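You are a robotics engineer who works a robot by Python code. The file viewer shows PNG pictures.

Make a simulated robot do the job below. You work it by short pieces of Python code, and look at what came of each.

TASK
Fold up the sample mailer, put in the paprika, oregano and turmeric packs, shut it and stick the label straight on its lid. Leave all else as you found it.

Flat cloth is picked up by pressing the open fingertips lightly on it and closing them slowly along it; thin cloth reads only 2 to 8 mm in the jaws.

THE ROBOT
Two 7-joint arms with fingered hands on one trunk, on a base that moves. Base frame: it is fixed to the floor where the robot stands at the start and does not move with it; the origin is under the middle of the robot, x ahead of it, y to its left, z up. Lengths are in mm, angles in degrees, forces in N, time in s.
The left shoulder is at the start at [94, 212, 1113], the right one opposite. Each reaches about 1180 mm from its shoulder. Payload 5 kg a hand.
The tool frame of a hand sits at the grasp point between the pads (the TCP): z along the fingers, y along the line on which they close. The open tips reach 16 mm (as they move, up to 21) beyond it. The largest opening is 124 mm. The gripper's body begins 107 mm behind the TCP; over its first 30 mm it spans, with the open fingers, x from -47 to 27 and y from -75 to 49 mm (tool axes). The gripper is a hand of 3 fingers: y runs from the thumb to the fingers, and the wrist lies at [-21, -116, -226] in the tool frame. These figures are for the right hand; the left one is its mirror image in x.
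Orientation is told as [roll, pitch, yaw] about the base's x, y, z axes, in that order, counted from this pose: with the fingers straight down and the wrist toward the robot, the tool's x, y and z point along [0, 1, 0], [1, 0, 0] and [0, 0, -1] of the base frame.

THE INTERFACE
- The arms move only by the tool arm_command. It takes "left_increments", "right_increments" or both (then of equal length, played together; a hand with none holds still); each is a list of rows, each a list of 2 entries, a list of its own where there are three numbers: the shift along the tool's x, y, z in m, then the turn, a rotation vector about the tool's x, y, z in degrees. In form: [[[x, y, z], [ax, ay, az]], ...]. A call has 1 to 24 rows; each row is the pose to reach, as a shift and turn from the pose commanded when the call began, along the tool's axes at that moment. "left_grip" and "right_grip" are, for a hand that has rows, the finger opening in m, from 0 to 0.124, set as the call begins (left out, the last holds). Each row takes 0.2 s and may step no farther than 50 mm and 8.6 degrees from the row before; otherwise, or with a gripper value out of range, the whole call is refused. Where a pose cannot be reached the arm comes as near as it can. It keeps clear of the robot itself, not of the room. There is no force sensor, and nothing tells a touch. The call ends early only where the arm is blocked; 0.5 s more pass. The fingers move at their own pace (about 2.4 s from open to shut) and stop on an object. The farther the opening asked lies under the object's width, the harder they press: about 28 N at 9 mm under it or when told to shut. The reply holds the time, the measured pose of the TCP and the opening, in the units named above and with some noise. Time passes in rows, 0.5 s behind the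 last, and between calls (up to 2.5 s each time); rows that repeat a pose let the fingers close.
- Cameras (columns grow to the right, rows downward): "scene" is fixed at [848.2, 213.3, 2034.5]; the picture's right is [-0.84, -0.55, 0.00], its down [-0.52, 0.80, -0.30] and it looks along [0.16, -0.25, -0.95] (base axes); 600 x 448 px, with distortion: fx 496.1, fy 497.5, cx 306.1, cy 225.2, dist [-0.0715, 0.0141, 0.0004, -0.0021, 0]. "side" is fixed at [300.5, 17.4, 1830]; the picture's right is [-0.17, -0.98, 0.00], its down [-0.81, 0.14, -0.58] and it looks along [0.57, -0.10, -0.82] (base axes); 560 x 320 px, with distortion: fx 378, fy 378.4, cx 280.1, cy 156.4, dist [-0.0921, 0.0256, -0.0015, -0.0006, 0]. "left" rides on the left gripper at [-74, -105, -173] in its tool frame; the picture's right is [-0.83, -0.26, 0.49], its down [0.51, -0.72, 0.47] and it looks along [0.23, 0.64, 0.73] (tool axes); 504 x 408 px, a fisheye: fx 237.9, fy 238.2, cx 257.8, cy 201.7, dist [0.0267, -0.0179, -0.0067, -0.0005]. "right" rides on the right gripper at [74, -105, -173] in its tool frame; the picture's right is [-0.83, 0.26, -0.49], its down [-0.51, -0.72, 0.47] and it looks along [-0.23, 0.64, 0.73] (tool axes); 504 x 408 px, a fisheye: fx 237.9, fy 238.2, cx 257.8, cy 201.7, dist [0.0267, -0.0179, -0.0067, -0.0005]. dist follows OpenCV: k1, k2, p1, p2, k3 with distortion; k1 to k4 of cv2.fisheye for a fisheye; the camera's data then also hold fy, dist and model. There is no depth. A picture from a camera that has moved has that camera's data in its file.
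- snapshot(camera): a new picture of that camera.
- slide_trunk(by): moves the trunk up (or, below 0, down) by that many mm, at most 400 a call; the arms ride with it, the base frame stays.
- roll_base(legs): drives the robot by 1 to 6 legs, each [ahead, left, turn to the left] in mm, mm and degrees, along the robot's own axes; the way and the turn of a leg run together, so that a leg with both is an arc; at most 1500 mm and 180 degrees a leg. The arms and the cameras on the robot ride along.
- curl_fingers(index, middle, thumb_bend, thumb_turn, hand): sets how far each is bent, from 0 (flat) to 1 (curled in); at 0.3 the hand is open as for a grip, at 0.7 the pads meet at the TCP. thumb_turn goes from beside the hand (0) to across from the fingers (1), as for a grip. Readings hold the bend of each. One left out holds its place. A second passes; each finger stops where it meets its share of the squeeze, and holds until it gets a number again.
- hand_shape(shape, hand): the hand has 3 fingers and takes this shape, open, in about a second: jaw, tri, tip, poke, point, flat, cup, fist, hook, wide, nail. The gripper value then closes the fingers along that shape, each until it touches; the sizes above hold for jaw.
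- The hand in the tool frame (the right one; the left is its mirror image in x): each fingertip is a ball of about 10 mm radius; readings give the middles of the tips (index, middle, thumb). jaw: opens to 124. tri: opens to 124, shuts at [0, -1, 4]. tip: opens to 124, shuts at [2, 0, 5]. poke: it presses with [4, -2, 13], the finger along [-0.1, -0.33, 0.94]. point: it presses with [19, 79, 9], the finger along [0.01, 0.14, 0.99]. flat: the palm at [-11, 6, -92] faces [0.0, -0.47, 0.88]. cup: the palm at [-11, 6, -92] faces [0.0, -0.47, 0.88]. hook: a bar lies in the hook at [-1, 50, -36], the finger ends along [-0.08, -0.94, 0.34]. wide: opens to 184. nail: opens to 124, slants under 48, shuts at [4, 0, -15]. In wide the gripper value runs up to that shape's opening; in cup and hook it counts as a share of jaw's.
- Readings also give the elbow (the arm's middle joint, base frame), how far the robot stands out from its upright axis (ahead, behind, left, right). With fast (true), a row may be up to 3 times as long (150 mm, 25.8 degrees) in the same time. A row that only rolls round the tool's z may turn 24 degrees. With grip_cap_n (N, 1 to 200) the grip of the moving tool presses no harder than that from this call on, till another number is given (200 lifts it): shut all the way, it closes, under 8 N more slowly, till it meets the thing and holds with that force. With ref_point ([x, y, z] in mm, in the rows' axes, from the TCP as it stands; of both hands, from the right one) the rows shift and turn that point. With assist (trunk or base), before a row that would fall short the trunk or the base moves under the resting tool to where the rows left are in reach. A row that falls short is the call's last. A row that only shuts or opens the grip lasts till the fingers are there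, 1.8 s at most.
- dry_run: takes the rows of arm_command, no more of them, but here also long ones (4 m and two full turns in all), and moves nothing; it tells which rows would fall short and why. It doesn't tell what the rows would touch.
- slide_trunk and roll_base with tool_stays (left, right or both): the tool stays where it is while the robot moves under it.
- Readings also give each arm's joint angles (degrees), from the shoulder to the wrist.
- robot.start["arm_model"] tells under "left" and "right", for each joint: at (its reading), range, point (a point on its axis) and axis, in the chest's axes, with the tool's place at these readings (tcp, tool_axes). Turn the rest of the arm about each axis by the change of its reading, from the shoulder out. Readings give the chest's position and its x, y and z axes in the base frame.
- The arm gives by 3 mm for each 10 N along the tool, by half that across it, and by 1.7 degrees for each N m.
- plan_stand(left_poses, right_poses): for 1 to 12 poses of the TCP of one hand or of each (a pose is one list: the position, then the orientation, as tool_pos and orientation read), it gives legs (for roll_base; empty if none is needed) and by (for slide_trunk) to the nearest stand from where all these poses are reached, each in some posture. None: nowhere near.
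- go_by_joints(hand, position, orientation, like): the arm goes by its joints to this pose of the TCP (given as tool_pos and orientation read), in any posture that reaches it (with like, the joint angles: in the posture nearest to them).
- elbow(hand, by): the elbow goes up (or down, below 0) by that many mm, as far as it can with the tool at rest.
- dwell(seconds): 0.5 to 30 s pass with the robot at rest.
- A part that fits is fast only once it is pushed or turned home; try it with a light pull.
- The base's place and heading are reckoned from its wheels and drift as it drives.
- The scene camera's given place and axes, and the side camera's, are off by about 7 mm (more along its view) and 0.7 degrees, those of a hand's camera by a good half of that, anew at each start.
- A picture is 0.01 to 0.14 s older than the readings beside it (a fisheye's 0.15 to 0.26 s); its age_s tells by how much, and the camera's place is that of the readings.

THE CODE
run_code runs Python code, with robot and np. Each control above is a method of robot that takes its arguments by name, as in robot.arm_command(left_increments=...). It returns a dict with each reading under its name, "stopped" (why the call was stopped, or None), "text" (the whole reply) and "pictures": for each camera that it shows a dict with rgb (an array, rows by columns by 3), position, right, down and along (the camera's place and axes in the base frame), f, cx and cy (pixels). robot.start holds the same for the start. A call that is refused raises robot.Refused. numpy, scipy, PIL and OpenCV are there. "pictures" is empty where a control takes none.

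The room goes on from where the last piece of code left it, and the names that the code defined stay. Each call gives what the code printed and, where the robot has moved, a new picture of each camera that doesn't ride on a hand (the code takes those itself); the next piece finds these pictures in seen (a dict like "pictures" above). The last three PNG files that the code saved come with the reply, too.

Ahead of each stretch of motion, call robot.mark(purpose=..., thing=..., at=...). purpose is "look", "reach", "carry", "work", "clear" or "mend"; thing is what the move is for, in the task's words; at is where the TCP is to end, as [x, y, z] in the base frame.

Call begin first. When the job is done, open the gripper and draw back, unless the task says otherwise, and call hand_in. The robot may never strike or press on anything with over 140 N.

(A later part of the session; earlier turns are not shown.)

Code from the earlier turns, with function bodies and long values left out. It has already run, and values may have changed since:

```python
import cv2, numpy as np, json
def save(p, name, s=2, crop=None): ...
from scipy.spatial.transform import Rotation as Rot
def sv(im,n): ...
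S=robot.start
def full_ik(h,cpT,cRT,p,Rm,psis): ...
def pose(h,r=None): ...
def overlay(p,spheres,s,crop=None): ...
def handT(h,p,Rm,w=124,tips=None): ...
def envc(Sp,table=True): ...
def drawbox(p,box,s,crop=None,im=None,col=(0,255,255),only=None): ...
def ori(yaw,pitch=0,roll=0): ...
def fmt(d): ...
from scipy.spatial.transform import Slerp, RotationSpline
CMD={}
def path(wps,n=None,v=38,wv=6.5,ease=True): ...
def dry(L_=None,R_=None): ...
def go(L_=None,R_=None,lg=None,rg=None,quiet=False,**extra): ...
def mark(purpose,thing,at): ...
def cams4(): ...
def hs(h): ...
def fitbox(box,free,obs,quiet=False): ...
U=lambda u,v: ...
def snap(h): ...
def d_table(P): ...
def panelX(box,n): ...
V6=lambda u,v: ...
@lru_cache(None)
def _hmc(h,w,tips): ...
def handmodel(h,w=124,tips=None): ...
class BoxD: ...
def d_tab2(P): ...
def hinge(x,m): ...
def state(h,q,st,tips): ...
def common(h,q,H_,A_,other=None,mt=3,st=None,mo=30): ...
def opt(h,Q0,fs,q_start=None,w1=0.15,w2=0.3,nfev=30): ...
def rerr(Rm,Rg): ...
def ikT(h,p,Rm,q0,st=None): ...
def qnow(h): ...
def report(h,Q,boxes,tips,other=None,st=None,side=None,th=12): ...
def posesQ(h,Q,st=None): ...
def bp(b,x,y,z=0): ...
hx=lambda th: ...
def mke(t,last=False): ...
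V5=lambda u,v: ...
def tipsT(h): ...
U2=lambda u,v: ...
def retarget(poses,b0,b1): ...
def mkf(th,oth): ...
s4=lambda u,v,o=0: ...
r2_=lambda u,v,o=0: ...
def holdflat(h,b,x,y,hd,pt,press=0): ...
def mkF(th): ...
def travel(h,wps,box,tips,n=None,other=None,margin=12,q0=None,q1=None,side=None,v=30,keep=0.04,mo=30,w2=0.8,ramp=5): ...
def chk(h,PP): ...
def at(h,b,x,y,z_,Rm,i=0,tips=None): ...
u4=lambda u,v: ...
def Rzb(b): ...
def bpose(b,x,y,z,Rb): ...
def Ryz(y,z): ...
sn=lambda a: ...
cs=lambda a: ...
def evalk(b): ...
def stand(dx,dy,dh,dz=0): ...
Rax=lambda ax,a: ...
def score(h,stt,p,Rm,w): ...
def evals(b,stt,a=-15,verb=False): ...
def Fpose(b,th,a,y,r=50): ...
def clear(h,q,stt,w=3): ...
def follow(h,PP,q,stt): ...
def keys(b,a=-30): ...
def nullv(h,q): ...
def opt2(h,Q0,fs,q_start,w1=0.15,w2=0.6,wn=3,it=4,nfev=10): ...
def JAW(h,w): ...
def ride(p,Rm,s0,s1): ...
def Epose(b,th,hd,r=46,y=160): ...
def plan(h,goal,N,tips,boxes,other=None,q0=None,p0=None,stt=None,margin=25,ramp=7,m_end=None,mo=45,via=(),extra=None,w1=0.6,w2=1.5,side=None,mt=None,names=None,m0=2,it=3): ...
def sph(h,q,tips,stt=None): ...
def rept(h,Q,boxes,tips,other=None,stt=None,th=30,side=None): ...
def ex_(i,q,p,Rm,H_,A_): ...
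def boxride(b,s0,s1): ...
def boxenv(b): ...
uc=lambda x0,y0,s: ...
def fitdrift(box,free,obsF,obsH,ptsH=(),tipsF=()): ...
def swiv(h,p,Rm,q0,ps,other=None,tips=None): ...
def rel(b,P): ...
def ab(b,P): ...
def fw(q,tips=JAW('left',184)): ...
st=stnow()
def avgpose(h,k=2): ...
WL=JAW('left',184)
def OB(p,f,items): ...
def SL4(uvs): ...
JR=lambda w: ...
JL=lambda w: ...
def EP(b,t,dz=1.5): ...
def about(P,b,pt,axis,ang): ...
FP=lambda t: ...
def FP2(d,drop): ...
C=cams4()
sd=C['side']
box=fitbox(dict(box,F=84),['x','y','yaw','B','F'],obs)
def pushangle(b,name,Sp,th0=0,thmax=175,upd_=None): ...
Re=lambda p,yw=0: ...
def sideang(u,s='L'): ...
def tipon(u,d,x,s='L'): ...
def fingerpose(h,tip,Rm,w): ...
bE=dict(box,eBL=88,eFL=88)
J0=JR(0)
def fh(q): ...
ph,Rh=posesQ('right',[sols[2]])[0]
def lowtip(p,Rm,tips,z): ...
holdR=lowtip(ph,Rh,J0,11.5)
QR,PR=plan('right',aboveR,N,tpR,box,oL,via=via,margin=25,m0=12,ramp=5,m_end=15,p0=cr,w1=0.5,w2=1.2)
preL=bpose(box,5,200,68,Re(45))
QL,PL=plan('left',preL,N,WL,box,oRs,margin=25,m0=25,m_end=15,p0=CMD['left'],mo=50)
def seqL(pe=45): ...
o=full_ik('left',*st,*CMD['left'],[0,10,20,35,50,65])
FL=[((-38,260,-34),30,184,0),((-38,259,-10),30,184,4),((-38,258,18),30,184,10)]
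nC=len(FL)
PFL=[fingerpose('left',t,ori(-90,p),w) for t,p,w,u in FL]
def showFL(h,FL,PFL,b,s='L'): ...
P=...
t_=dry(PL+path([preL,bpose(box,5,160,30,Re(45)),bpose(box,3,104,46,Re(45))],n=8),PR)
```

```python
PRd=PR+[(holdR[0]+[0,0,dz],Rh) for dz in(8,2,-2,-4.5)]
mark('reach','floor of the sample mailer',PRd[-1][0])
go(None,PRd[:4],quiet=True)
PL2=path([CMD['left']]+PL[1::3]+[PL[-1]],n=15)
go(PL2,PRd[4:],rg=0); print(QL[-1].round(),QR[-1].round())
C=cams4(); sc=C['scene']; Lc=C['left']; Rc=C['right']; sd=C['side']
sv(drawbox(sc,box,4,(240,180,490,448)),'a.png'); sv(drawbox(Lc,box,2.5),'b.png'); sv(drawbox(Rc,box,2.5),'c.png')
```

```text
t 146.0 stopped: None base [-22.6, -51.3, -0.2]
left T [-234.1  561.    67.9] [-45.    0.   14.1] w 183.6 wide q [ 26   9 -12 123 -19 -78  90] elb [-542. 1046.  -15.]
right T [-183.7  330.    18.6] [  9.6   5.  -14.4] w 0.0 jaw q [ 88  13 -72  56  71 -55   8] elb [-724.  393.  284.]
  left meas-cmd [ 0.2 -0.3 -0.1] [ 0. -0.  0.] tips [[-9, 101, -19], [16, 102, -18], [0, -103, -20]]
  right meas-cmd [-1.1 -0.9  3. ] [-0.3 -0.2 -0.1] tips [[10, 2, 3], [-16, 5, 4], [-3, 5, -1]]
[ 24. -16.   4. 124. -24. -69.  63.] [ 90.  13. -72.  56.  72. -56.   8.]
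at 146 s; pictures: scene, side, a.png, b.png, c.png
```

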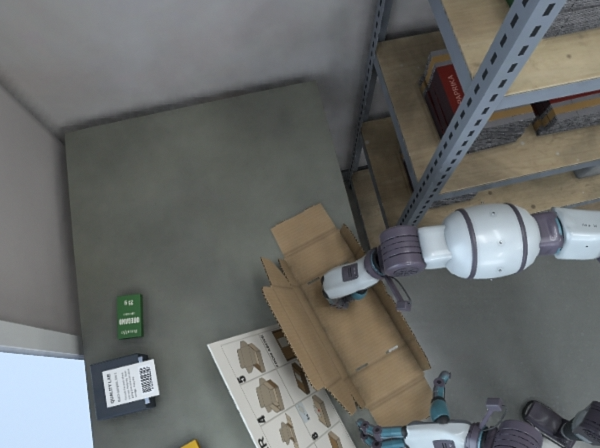

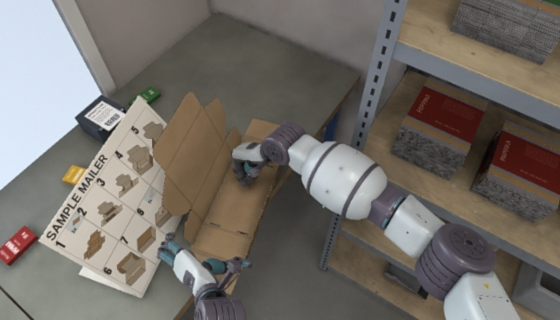

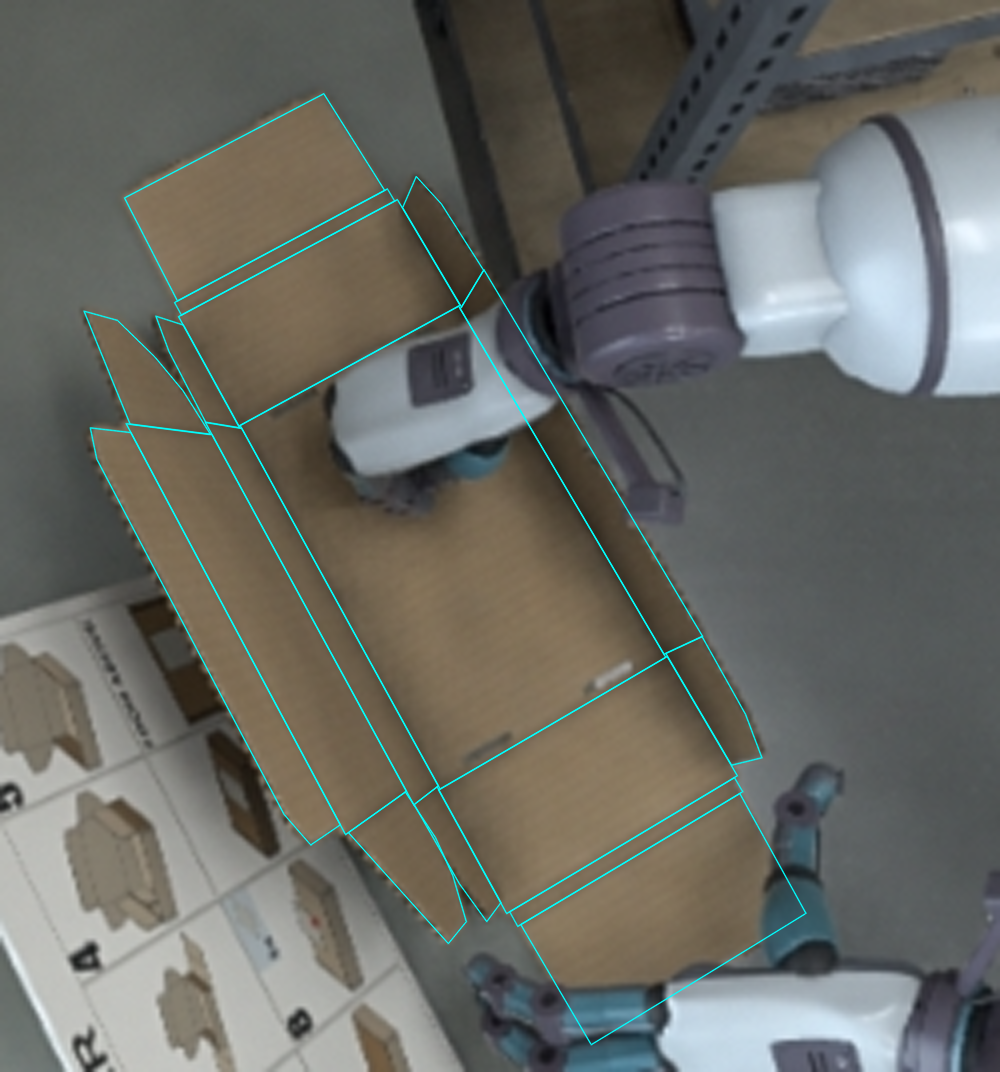

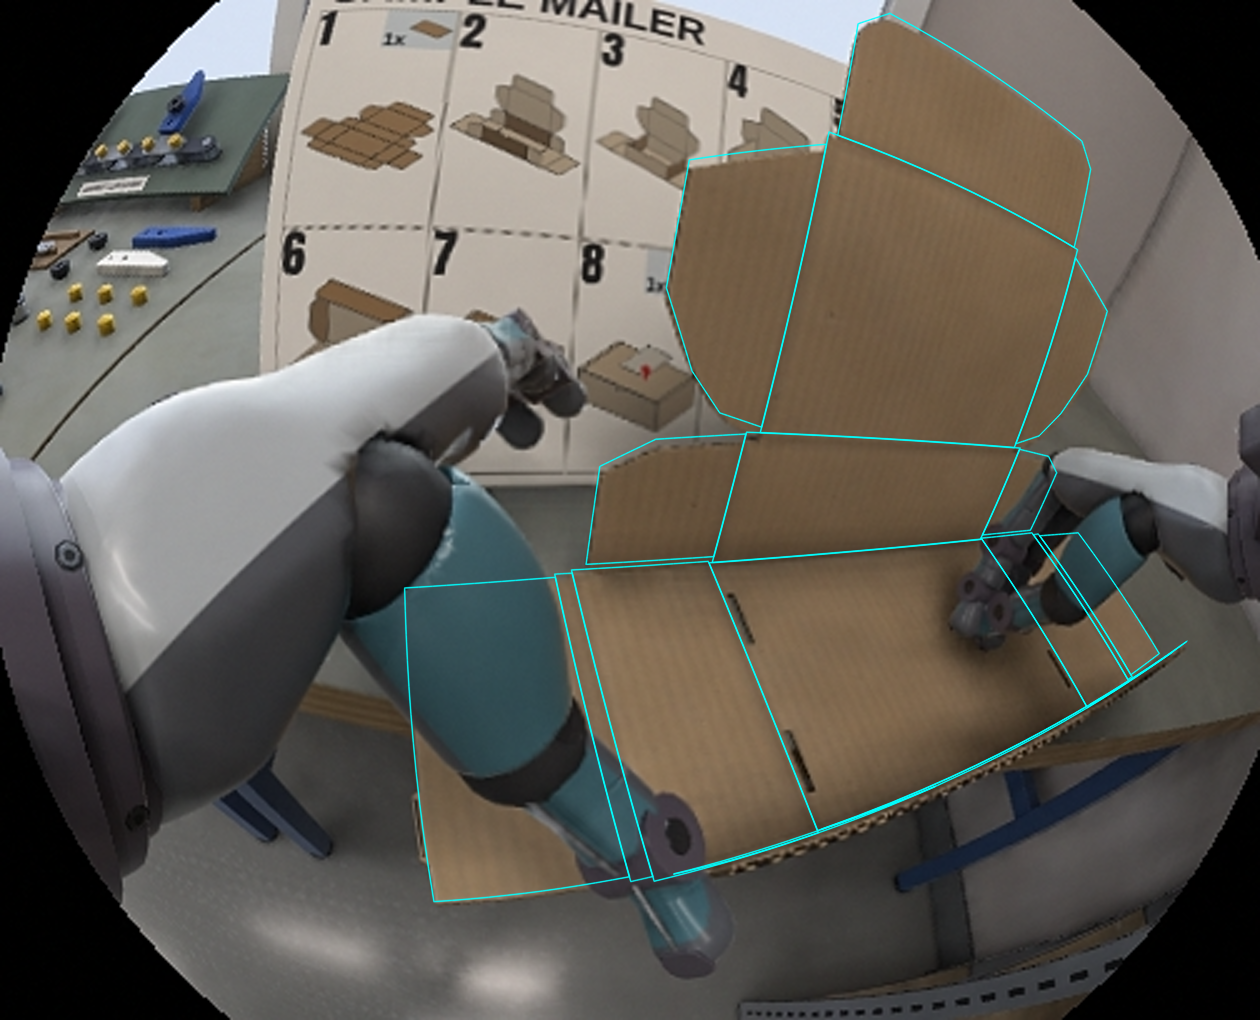

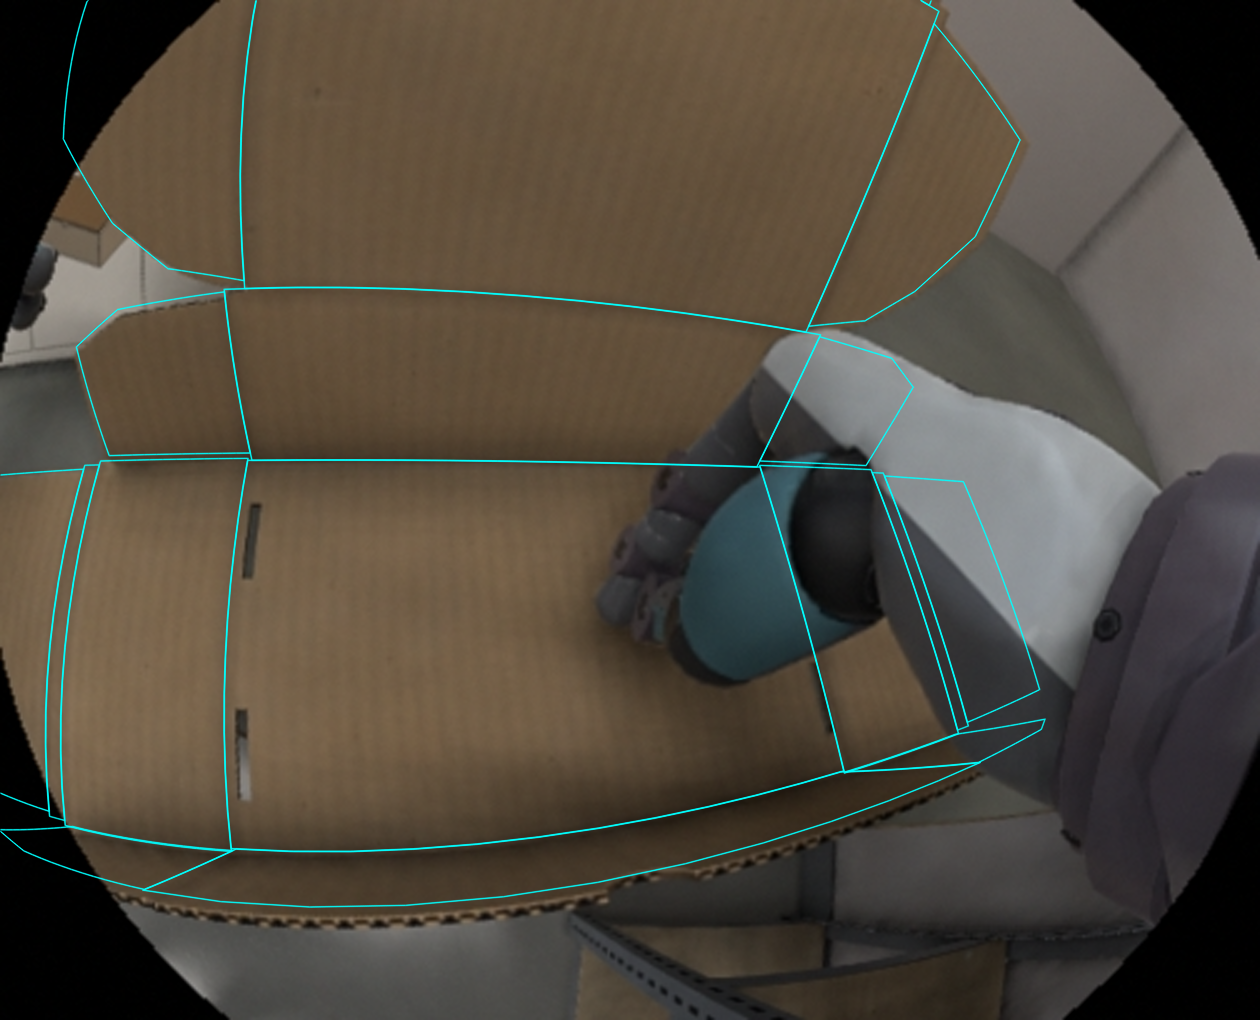

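```python
box=dict(box,F=82.5)
wp=[CMD['left'],bpose(box,15,200,45,Re(45,-8)),bpose(box,14,178,29,Re(45,-10)),bpose(box,-1,170,28,Re(45,-6)),bpose(box,-3,155,30,Re(45,0))]
P=path(wp,n=8); Q,e=follow('left',P,qnow('left'),st); oR=sph('right',qnow('right'),J0); print(e,chk('left',P)); rept('left',Q,box,WL,oR,th=20)
```

```text
0.005230981734929415 (21, np.float64(3.1))
0 [8, 201, 62] [25, 11, -12, 123, -16, -77, 89]  | 
1 [11, 201, 55] [25, 12, -11, 123, -13, -75, 88] board:45 | eBL:17#13
2 [15, 200, 45] [24, 14, -11, 122, -9, -72, 86] board:36 table:38 | eBL:14#13
3 [15, 185, 32] [25, 14, -11, 119, -8, -69, 86] board:29 table:24 | eFL:14#26 eBL:9#12
4 [6, 173, 28] [26, 12, -13, 118, -12, -70, 87] board:35 table:20 | eFL:6#26 eBL:-0#12
5 [-2, 167, 28] [26, 10, -14, 117, -16, -71, 89] board:42 table:20 | eFL:2#25 eBL:-8#12
6 [-3, 160, 29] [27, 8, -14, 116, -20, -73, 91] board:44 table:21 | eFL:0#24 eBL:-10#12
7 [-3, 155, 30] [28, 6, -14, 115, -22, -74, 92] table:22 | eFL:-2#24 eBL:-11#12
at 146 s; pictures: none, as the robot has not moved
```

```python
mark('reach','near ears of the sample mailer',P[-1][0])
go(P[:7])
def look(b,cs_=(240,180,490,448),s=2.5):
    global C,sc,Lc,Rc,sd
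    C=cams4(); sc=C['scene']; Lc=C['left']; Rc=C['right']; sd=C['side']
    if b is None: save(sc,'a.png',4,cs_); save(Lc,'b.png',s); save(Rc,'c.png',s)
    else: sv(drawbox(sc,b,4,cs_),'a.png'); sv(drawbox(Lc,b,s),'b.png'); sv(drawbox(Rc,b,s),'c.png')
look(box)
```

```text
t 147.9 stopped: None base [-22.6, -51.3, -0.2]
left T [-231.5  521.    27. ] [-44.9  -0.2  11.5] w 183.6 wide q [ 28  13 -18 116 -18 -74  96] elb [-511. 1052.   -6.]
right T [-185.   329.    18.8] [  9.5   5.  -14.4] w 0.0 jaw q [ 88  13 -72  56  71 -55   7] elb [-720.  394.  283.]
  left meas-cmd [ 0.9  0.1 -1.8] [ 0.1 -0.2 -0.4] tips [[-9, 101, -19], [16, 102, -18], [1, -104, -20]]
  right meas-cmd [-2.4 -1.9  3.2] [-0.4 -0.2 -0.1] tips [[10, 2, 3], [-16, 5, 4], [-3, 5, -1]]
at 148 s; pictures: scene, side, a.png, b.png, c.png
```

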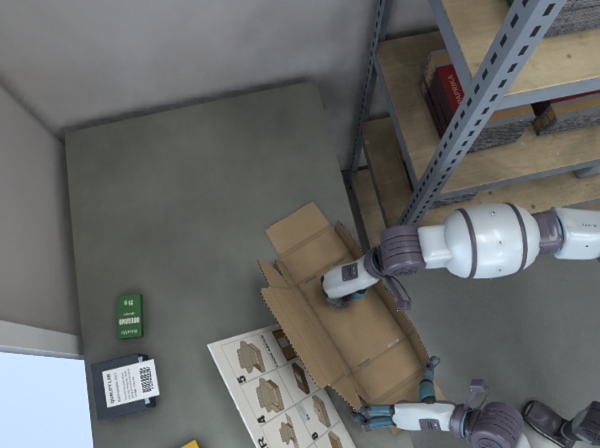

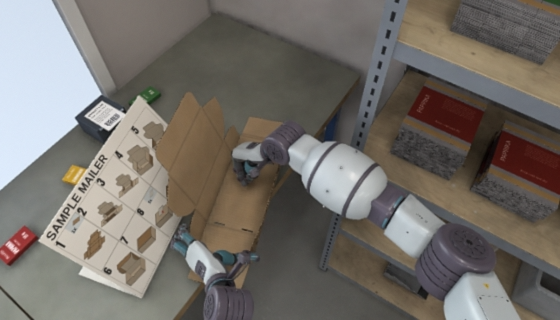

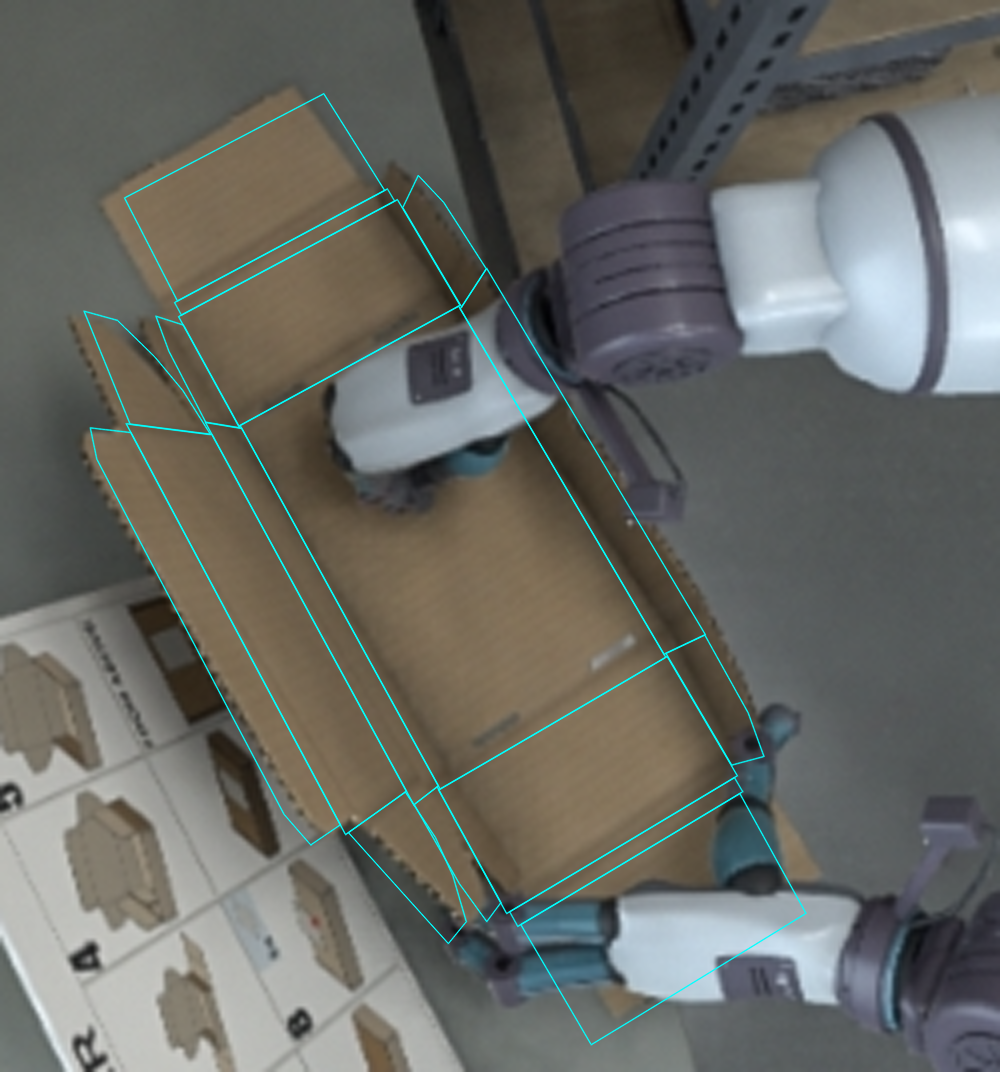

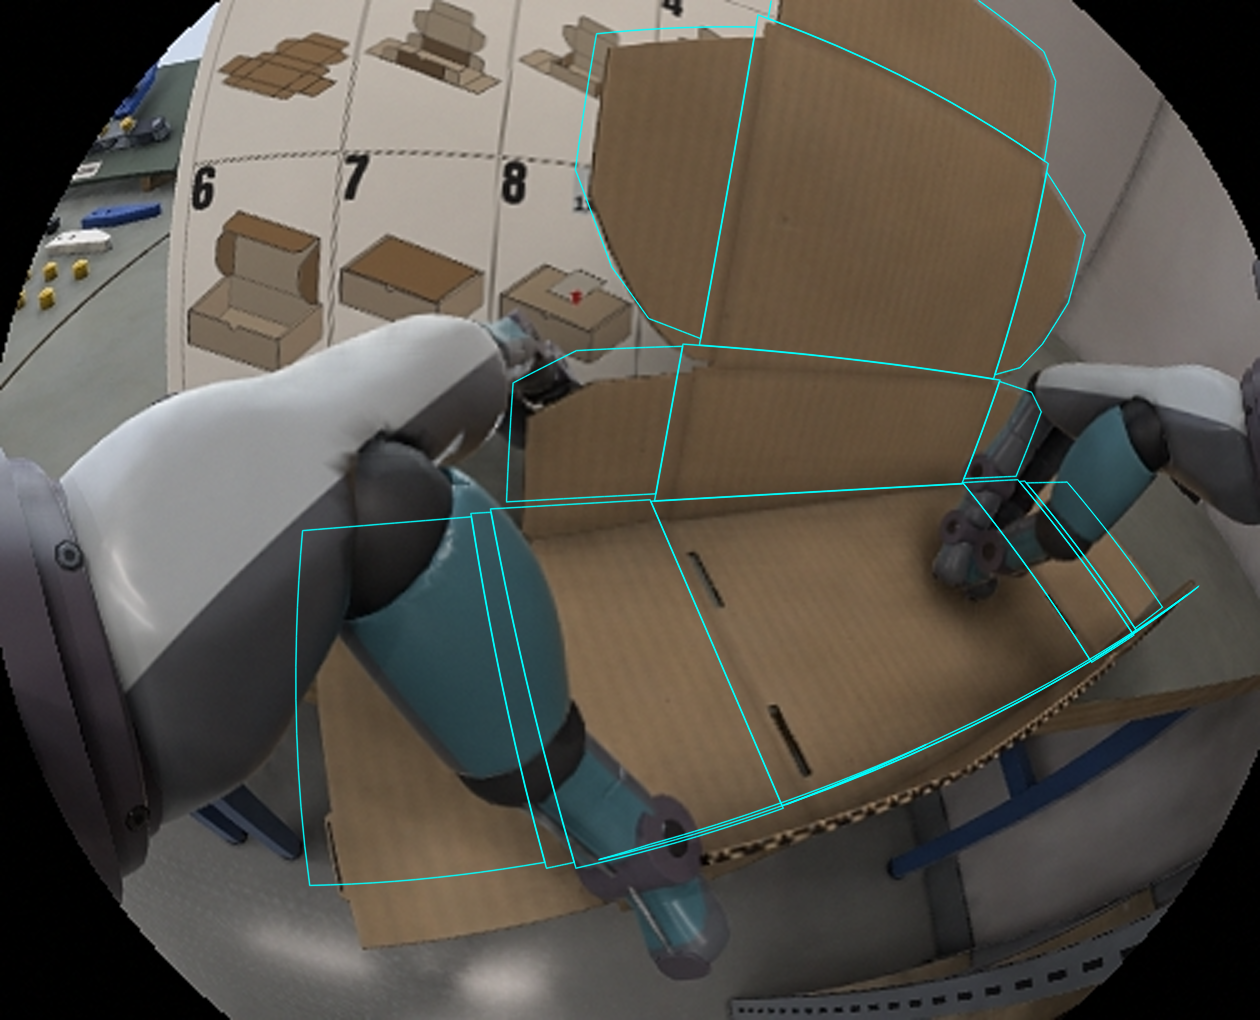

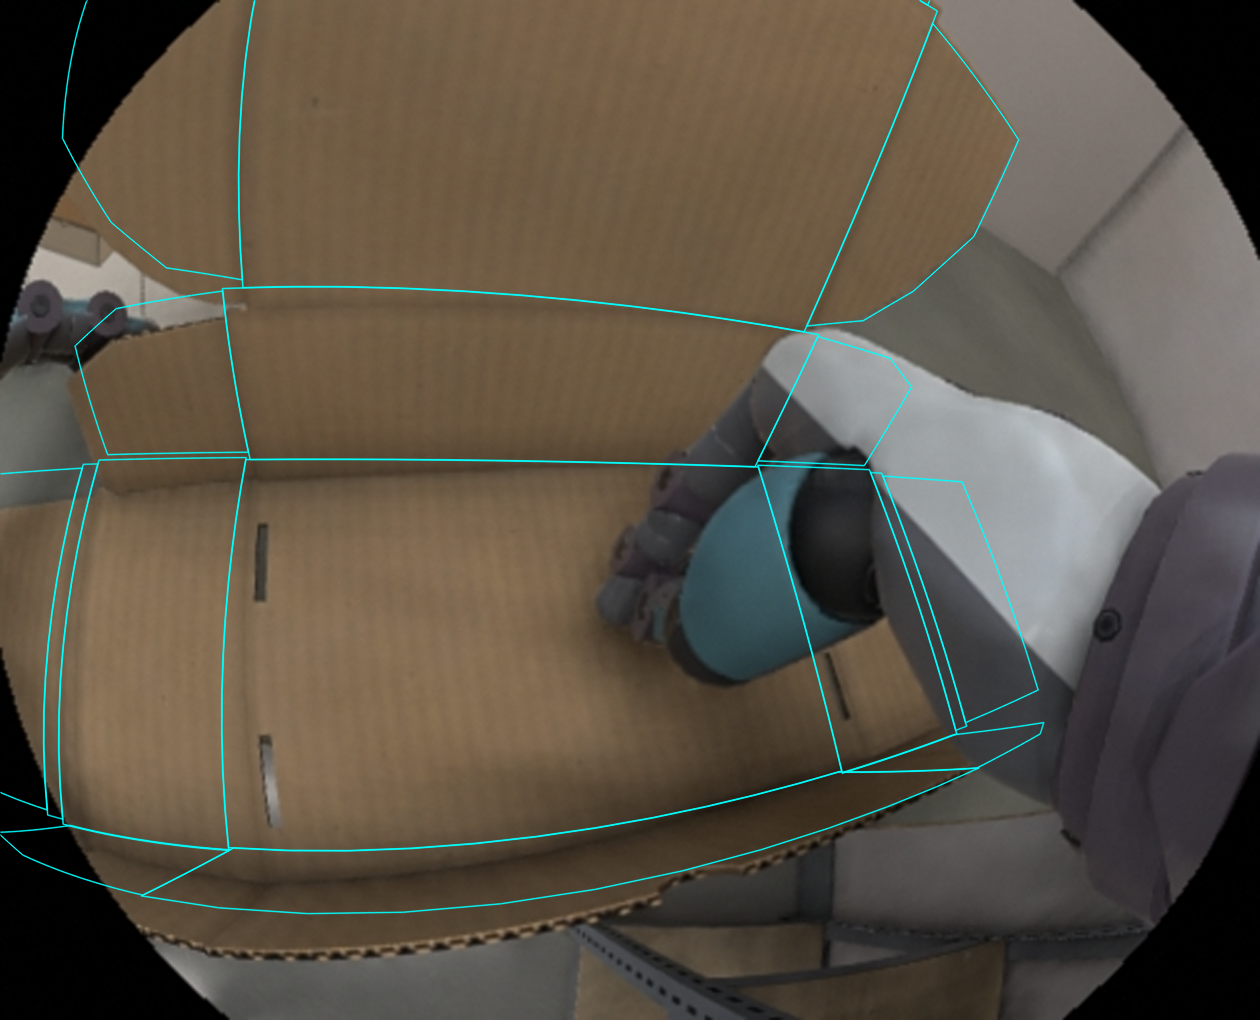

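```python
save(sc,'a.png',4,(240,180,490,448)); save(Lc,'b.png',4,(120,80,420,400))
a_=uc(240,180,4)
obs=OB(Lc,U,SL4([(706,579),(790,740),None,None])+[('IL',(-71,280),(365,947)),('eBL',(135,190),(528,416)),('dL',(272,178),(607,49)),('lid',(302,-110),(1045,160))])
obs+=OB(Rc,U,SL4([(261,562),(269,781),None,(838,686)]))
obs+=OB(sc,a_,SL4([(496,729),(612,652),None,None])+[('IR',(-71,-280),(295,87)),('IR',(71,-280),(101,205)),('eFR',(-135,-190),(391,162)),('dR',(272,-178),(71,319)),('eBR',(135,-190),(142,323))])
b=fitbox(box,['x','y','yaw','B','F','eBL'],obs); sv(drawbox(Lc,b,2.5),'c.png')
print(rel(b,pose('left'))[0].round(1),((np.array(tipsT('left'))-[*b['c'],0])@Rzb(b)).round(),rel(b,pose('right'))[0].round())
```

```text
{'c': (-192.7, 356.4), 'yaw': 17.7, 'B': 73.6, 'lid': -0.5, 'F': 84.8, 'dL': 9.0, 'eBL': 5.2} res [[0.1, -1.5], [0.7, -1.2], [-0.2, 1.3], [1.6, -1.5], [1.2, -4.8], [-1.1, 0.3], [-2.1, 0.6], [-1.8, -0.1], [-2.6, -0.7], [1.1, 0.0], [0.8, -0.1], [-0.0, -0.4], [0.3, -0.9], [0.1, 0.2], [-0.5, -0.4], [-0.2, -1.4]]
[ 13.  168.6  27. ] [[114. 165.  47.]
 [117. 182.  29.]
 [-89. 194.  41.]] [ -1. -28.  19.]
at 148 s; pictures: a.png, b.png, c.png
```

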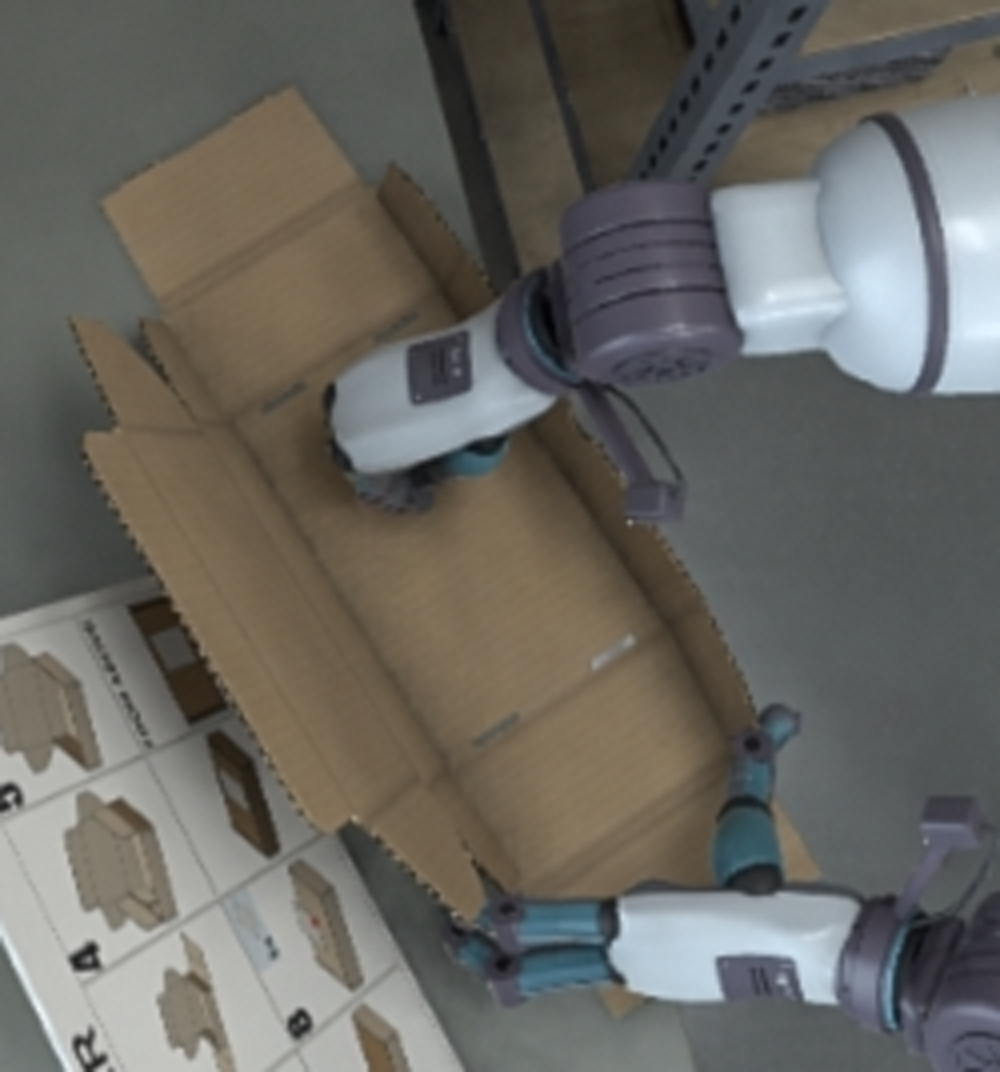

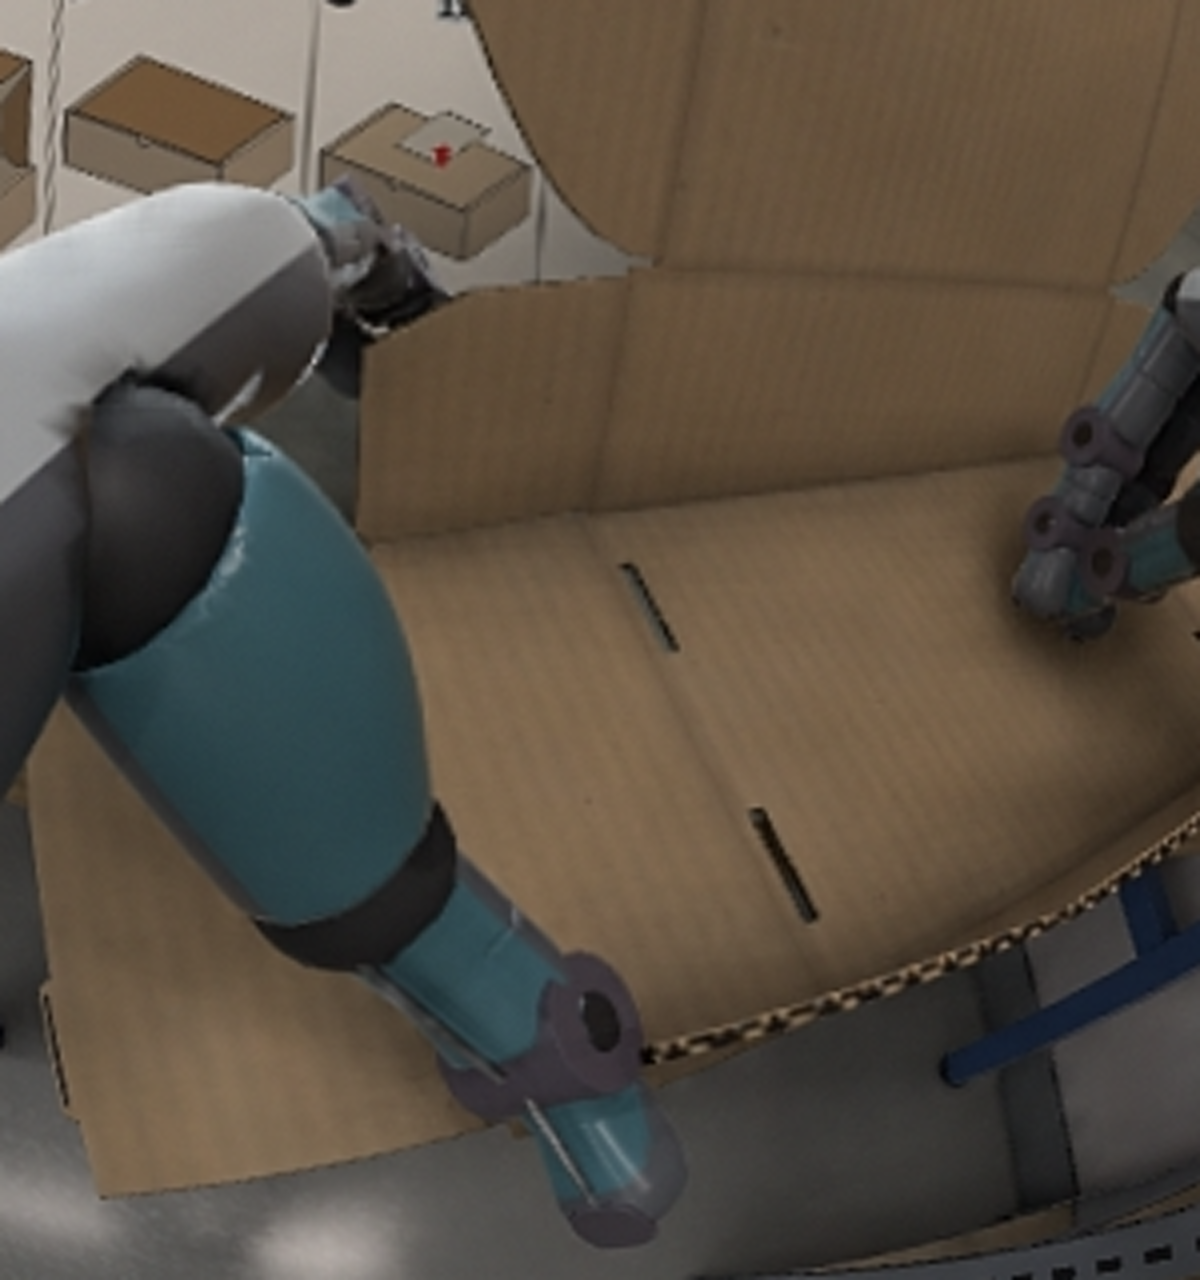

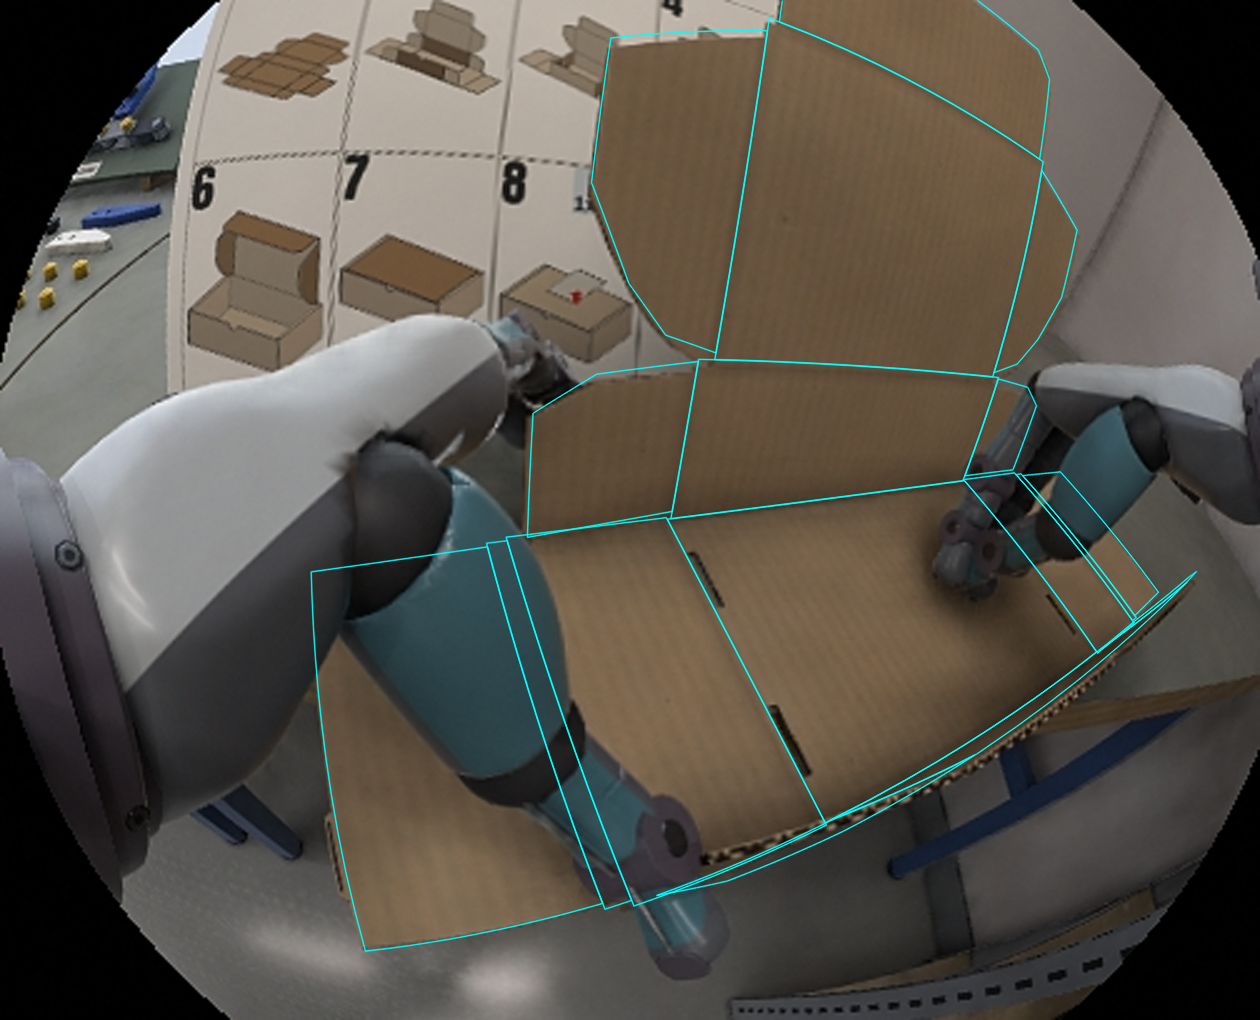

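```python
box=dict(b,eBL=0)
rows=[(13,172,32,-6),(13,174,36,-6),(12,173,39,-5),(10,169,41,-3),(8,164,42,-1),(6,159,42,0),(6,156,42,0)]
P=[bpose(box,x,y,z,Re(45,yw)) for x,y,z,yw in rows]
for P_,w in zip(P,(170,158,146,134,122,110,104)):
    H_=handT('left',*P_,tips=JL(w)); print(w,pushangle(box,'eBL',H_[8:20]),pushangle(box,'eFL',H_[20:27]),BoxD(box,['SL','dL']).d(H_).min(1).round())
hold2=(CMD['right'][0]+[0,0,-3],CMD['right'][1])
mark('work','near ears of the sample mailer',P[-1][0])
go(P,[hold2],lg=104)
look(dict(box,eBL=48,eFL=48,B=80,F=90))
```

```text
170 (0, -1, None) (np.float64(8.0), 6, array([-117.,  191.,  -11.])) [30. 33.]
158 (np.float64(6.0), 4, array([139., 174., -12.])) (np.float64(13.0), 6, array([-117.,  189.,  -11.])) [29. 32.]
146 (np.float64(12.0), 4, array([137., 172., -11.])) (np.float64(20.0), 5, array([-129.,  197.,  -11.])) [24. 30.]
134 (np.float64(21.0), 5, array([122., 157., -10.])) (np.float64(26.0), 5, array([-128.,  187.,  -13.])) [19. 29.]
122 (np.float64(35.0), 5, array([118., 153., -11.])) (np.float64(33.0), 6, array([-113.,  165.,  -10.])) [15. 28.]
110 (np.float64(48.0), 5, array([116., 152., -11.])) (np.float64(42.0), 6, array([-113.,  161.,  -10.])) [15. 28.]
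104 (np.float64(55.0), 5, array([115., 151., -11.])) (np.float64(48.0), 6, array([-112.,  159.,  -10.])) [15. 26.]
t 149.8 stopped: None base [-22.6, -51.3, -0.2]
left T [-234.5  505.8   42.7] [-44.8  -0.3  17.4] w 114.4 wide q [ 32  12 -22 115 -24 -80 102] elb [-502. 1021.   -5.]
right T [-183.8  329.2   17.9] [  9.3   4.9 -14.4] w 0.0 jaw q [ 88  13 -72  55  71 -54   7] elb [-721.  395.  281.]
  left meas-cmd [-0.2 -1.1  0.7] [ 0.3 -0.2 -0.2] tips [[-8, 64, 3], [16, 58, 6], [0, -58, 3]]
  right meas-cmd [-1.2 -1.8  5.3] [-0.6 -0.3 -0. ] tips [[10, 2, 3], [-16, 4, 3], [-3, 5, -1]]
at 151 s; pictures: scene, side, a.png, b.png, c.png
```

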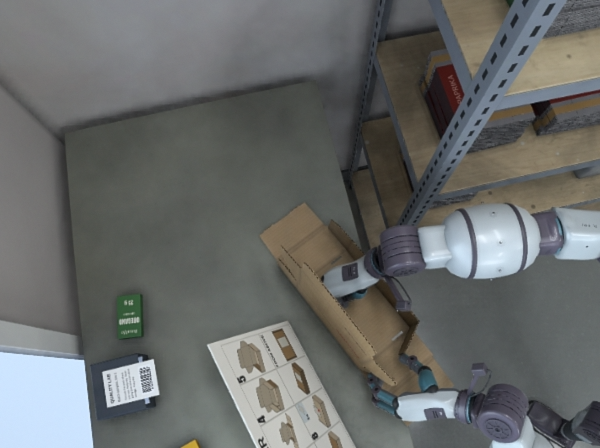

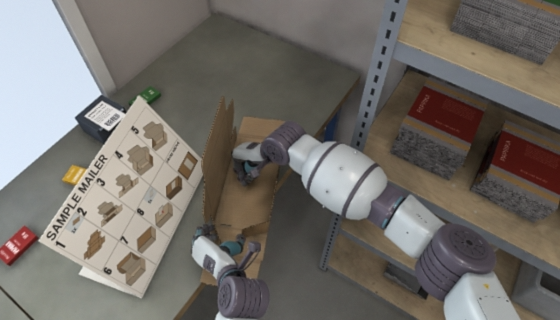

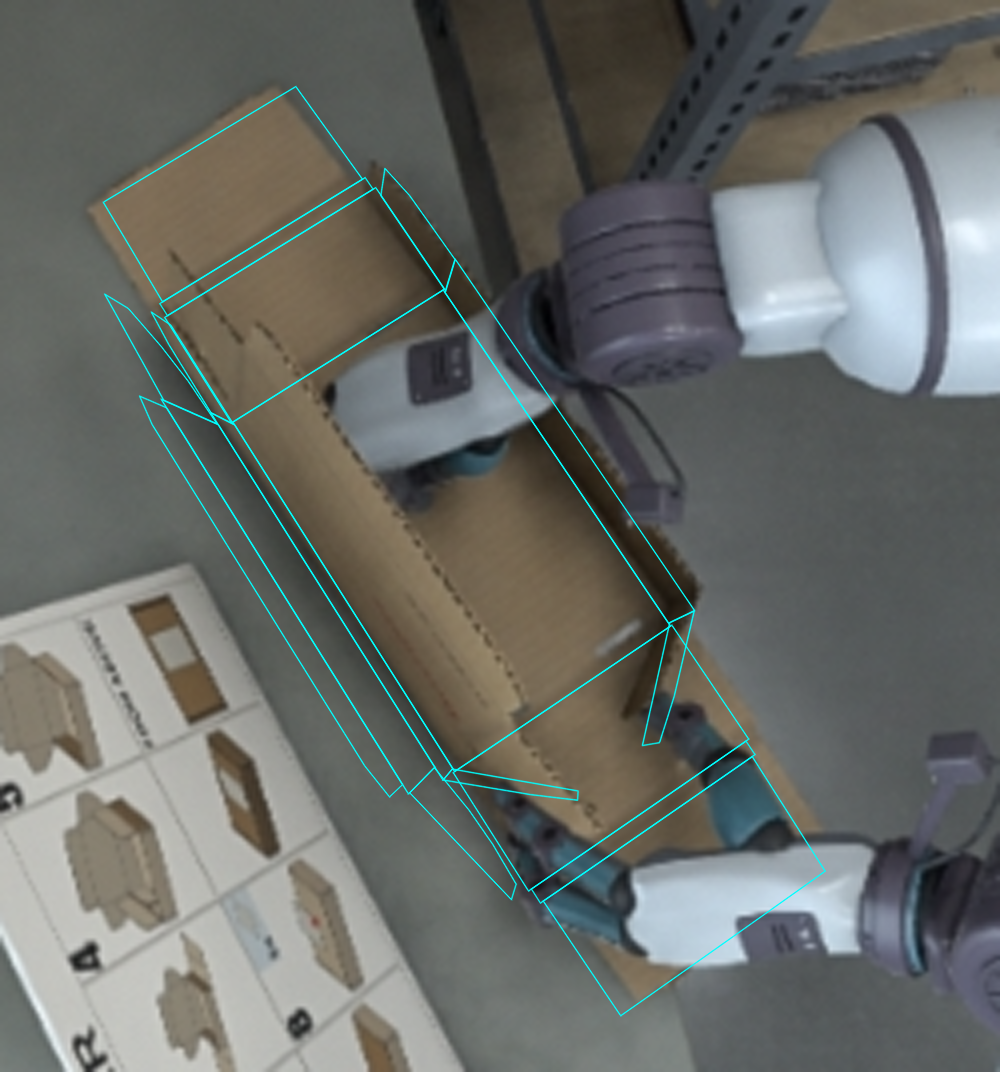

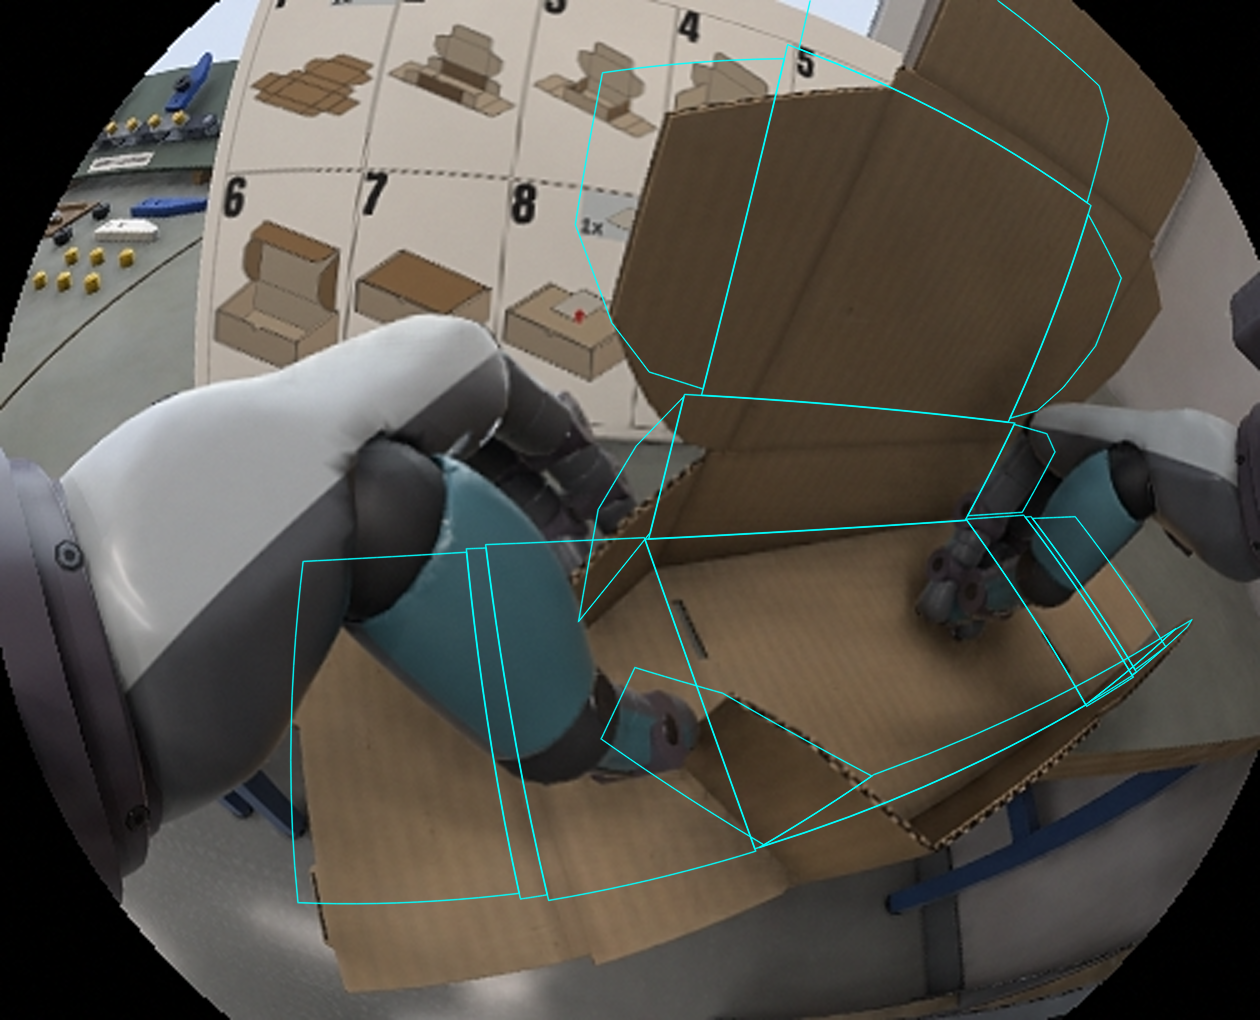

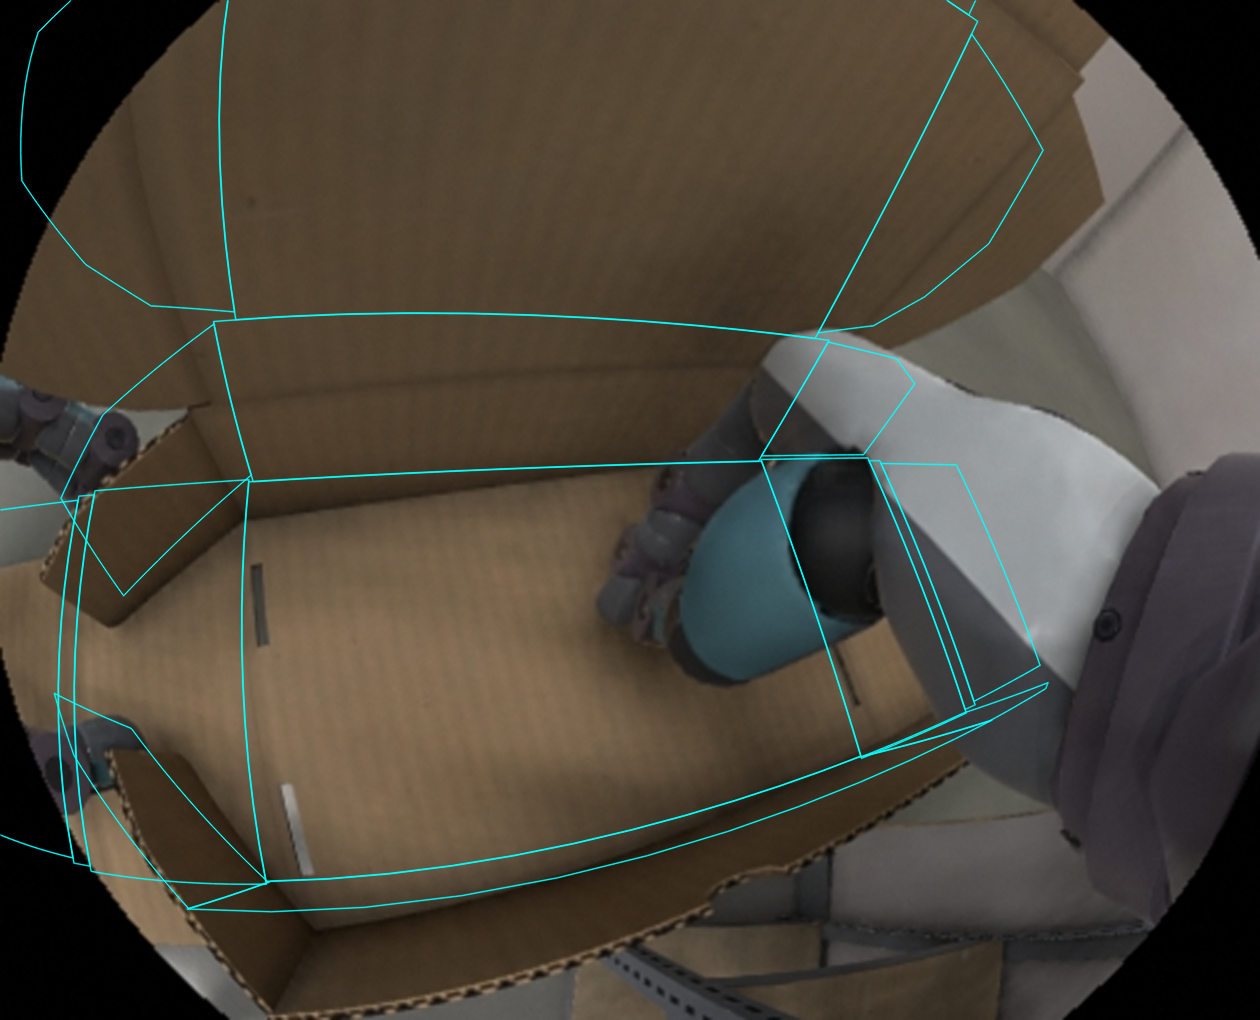

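```python
look(None); print(tipsT('left').round(),S['left_fingertips'],S['left_grip_width'])
```

```text
[[-171.  517.   47.]
 [-181.  530.   27.]
 [-289.  486.   40.]] [[-8.3, 63.9, 2.8], [15.9, 58.0, 6.3], [0.2, -57.7, 3.4]] 114.4
at 151 s; pictures: a.png, b.png, c.png
```

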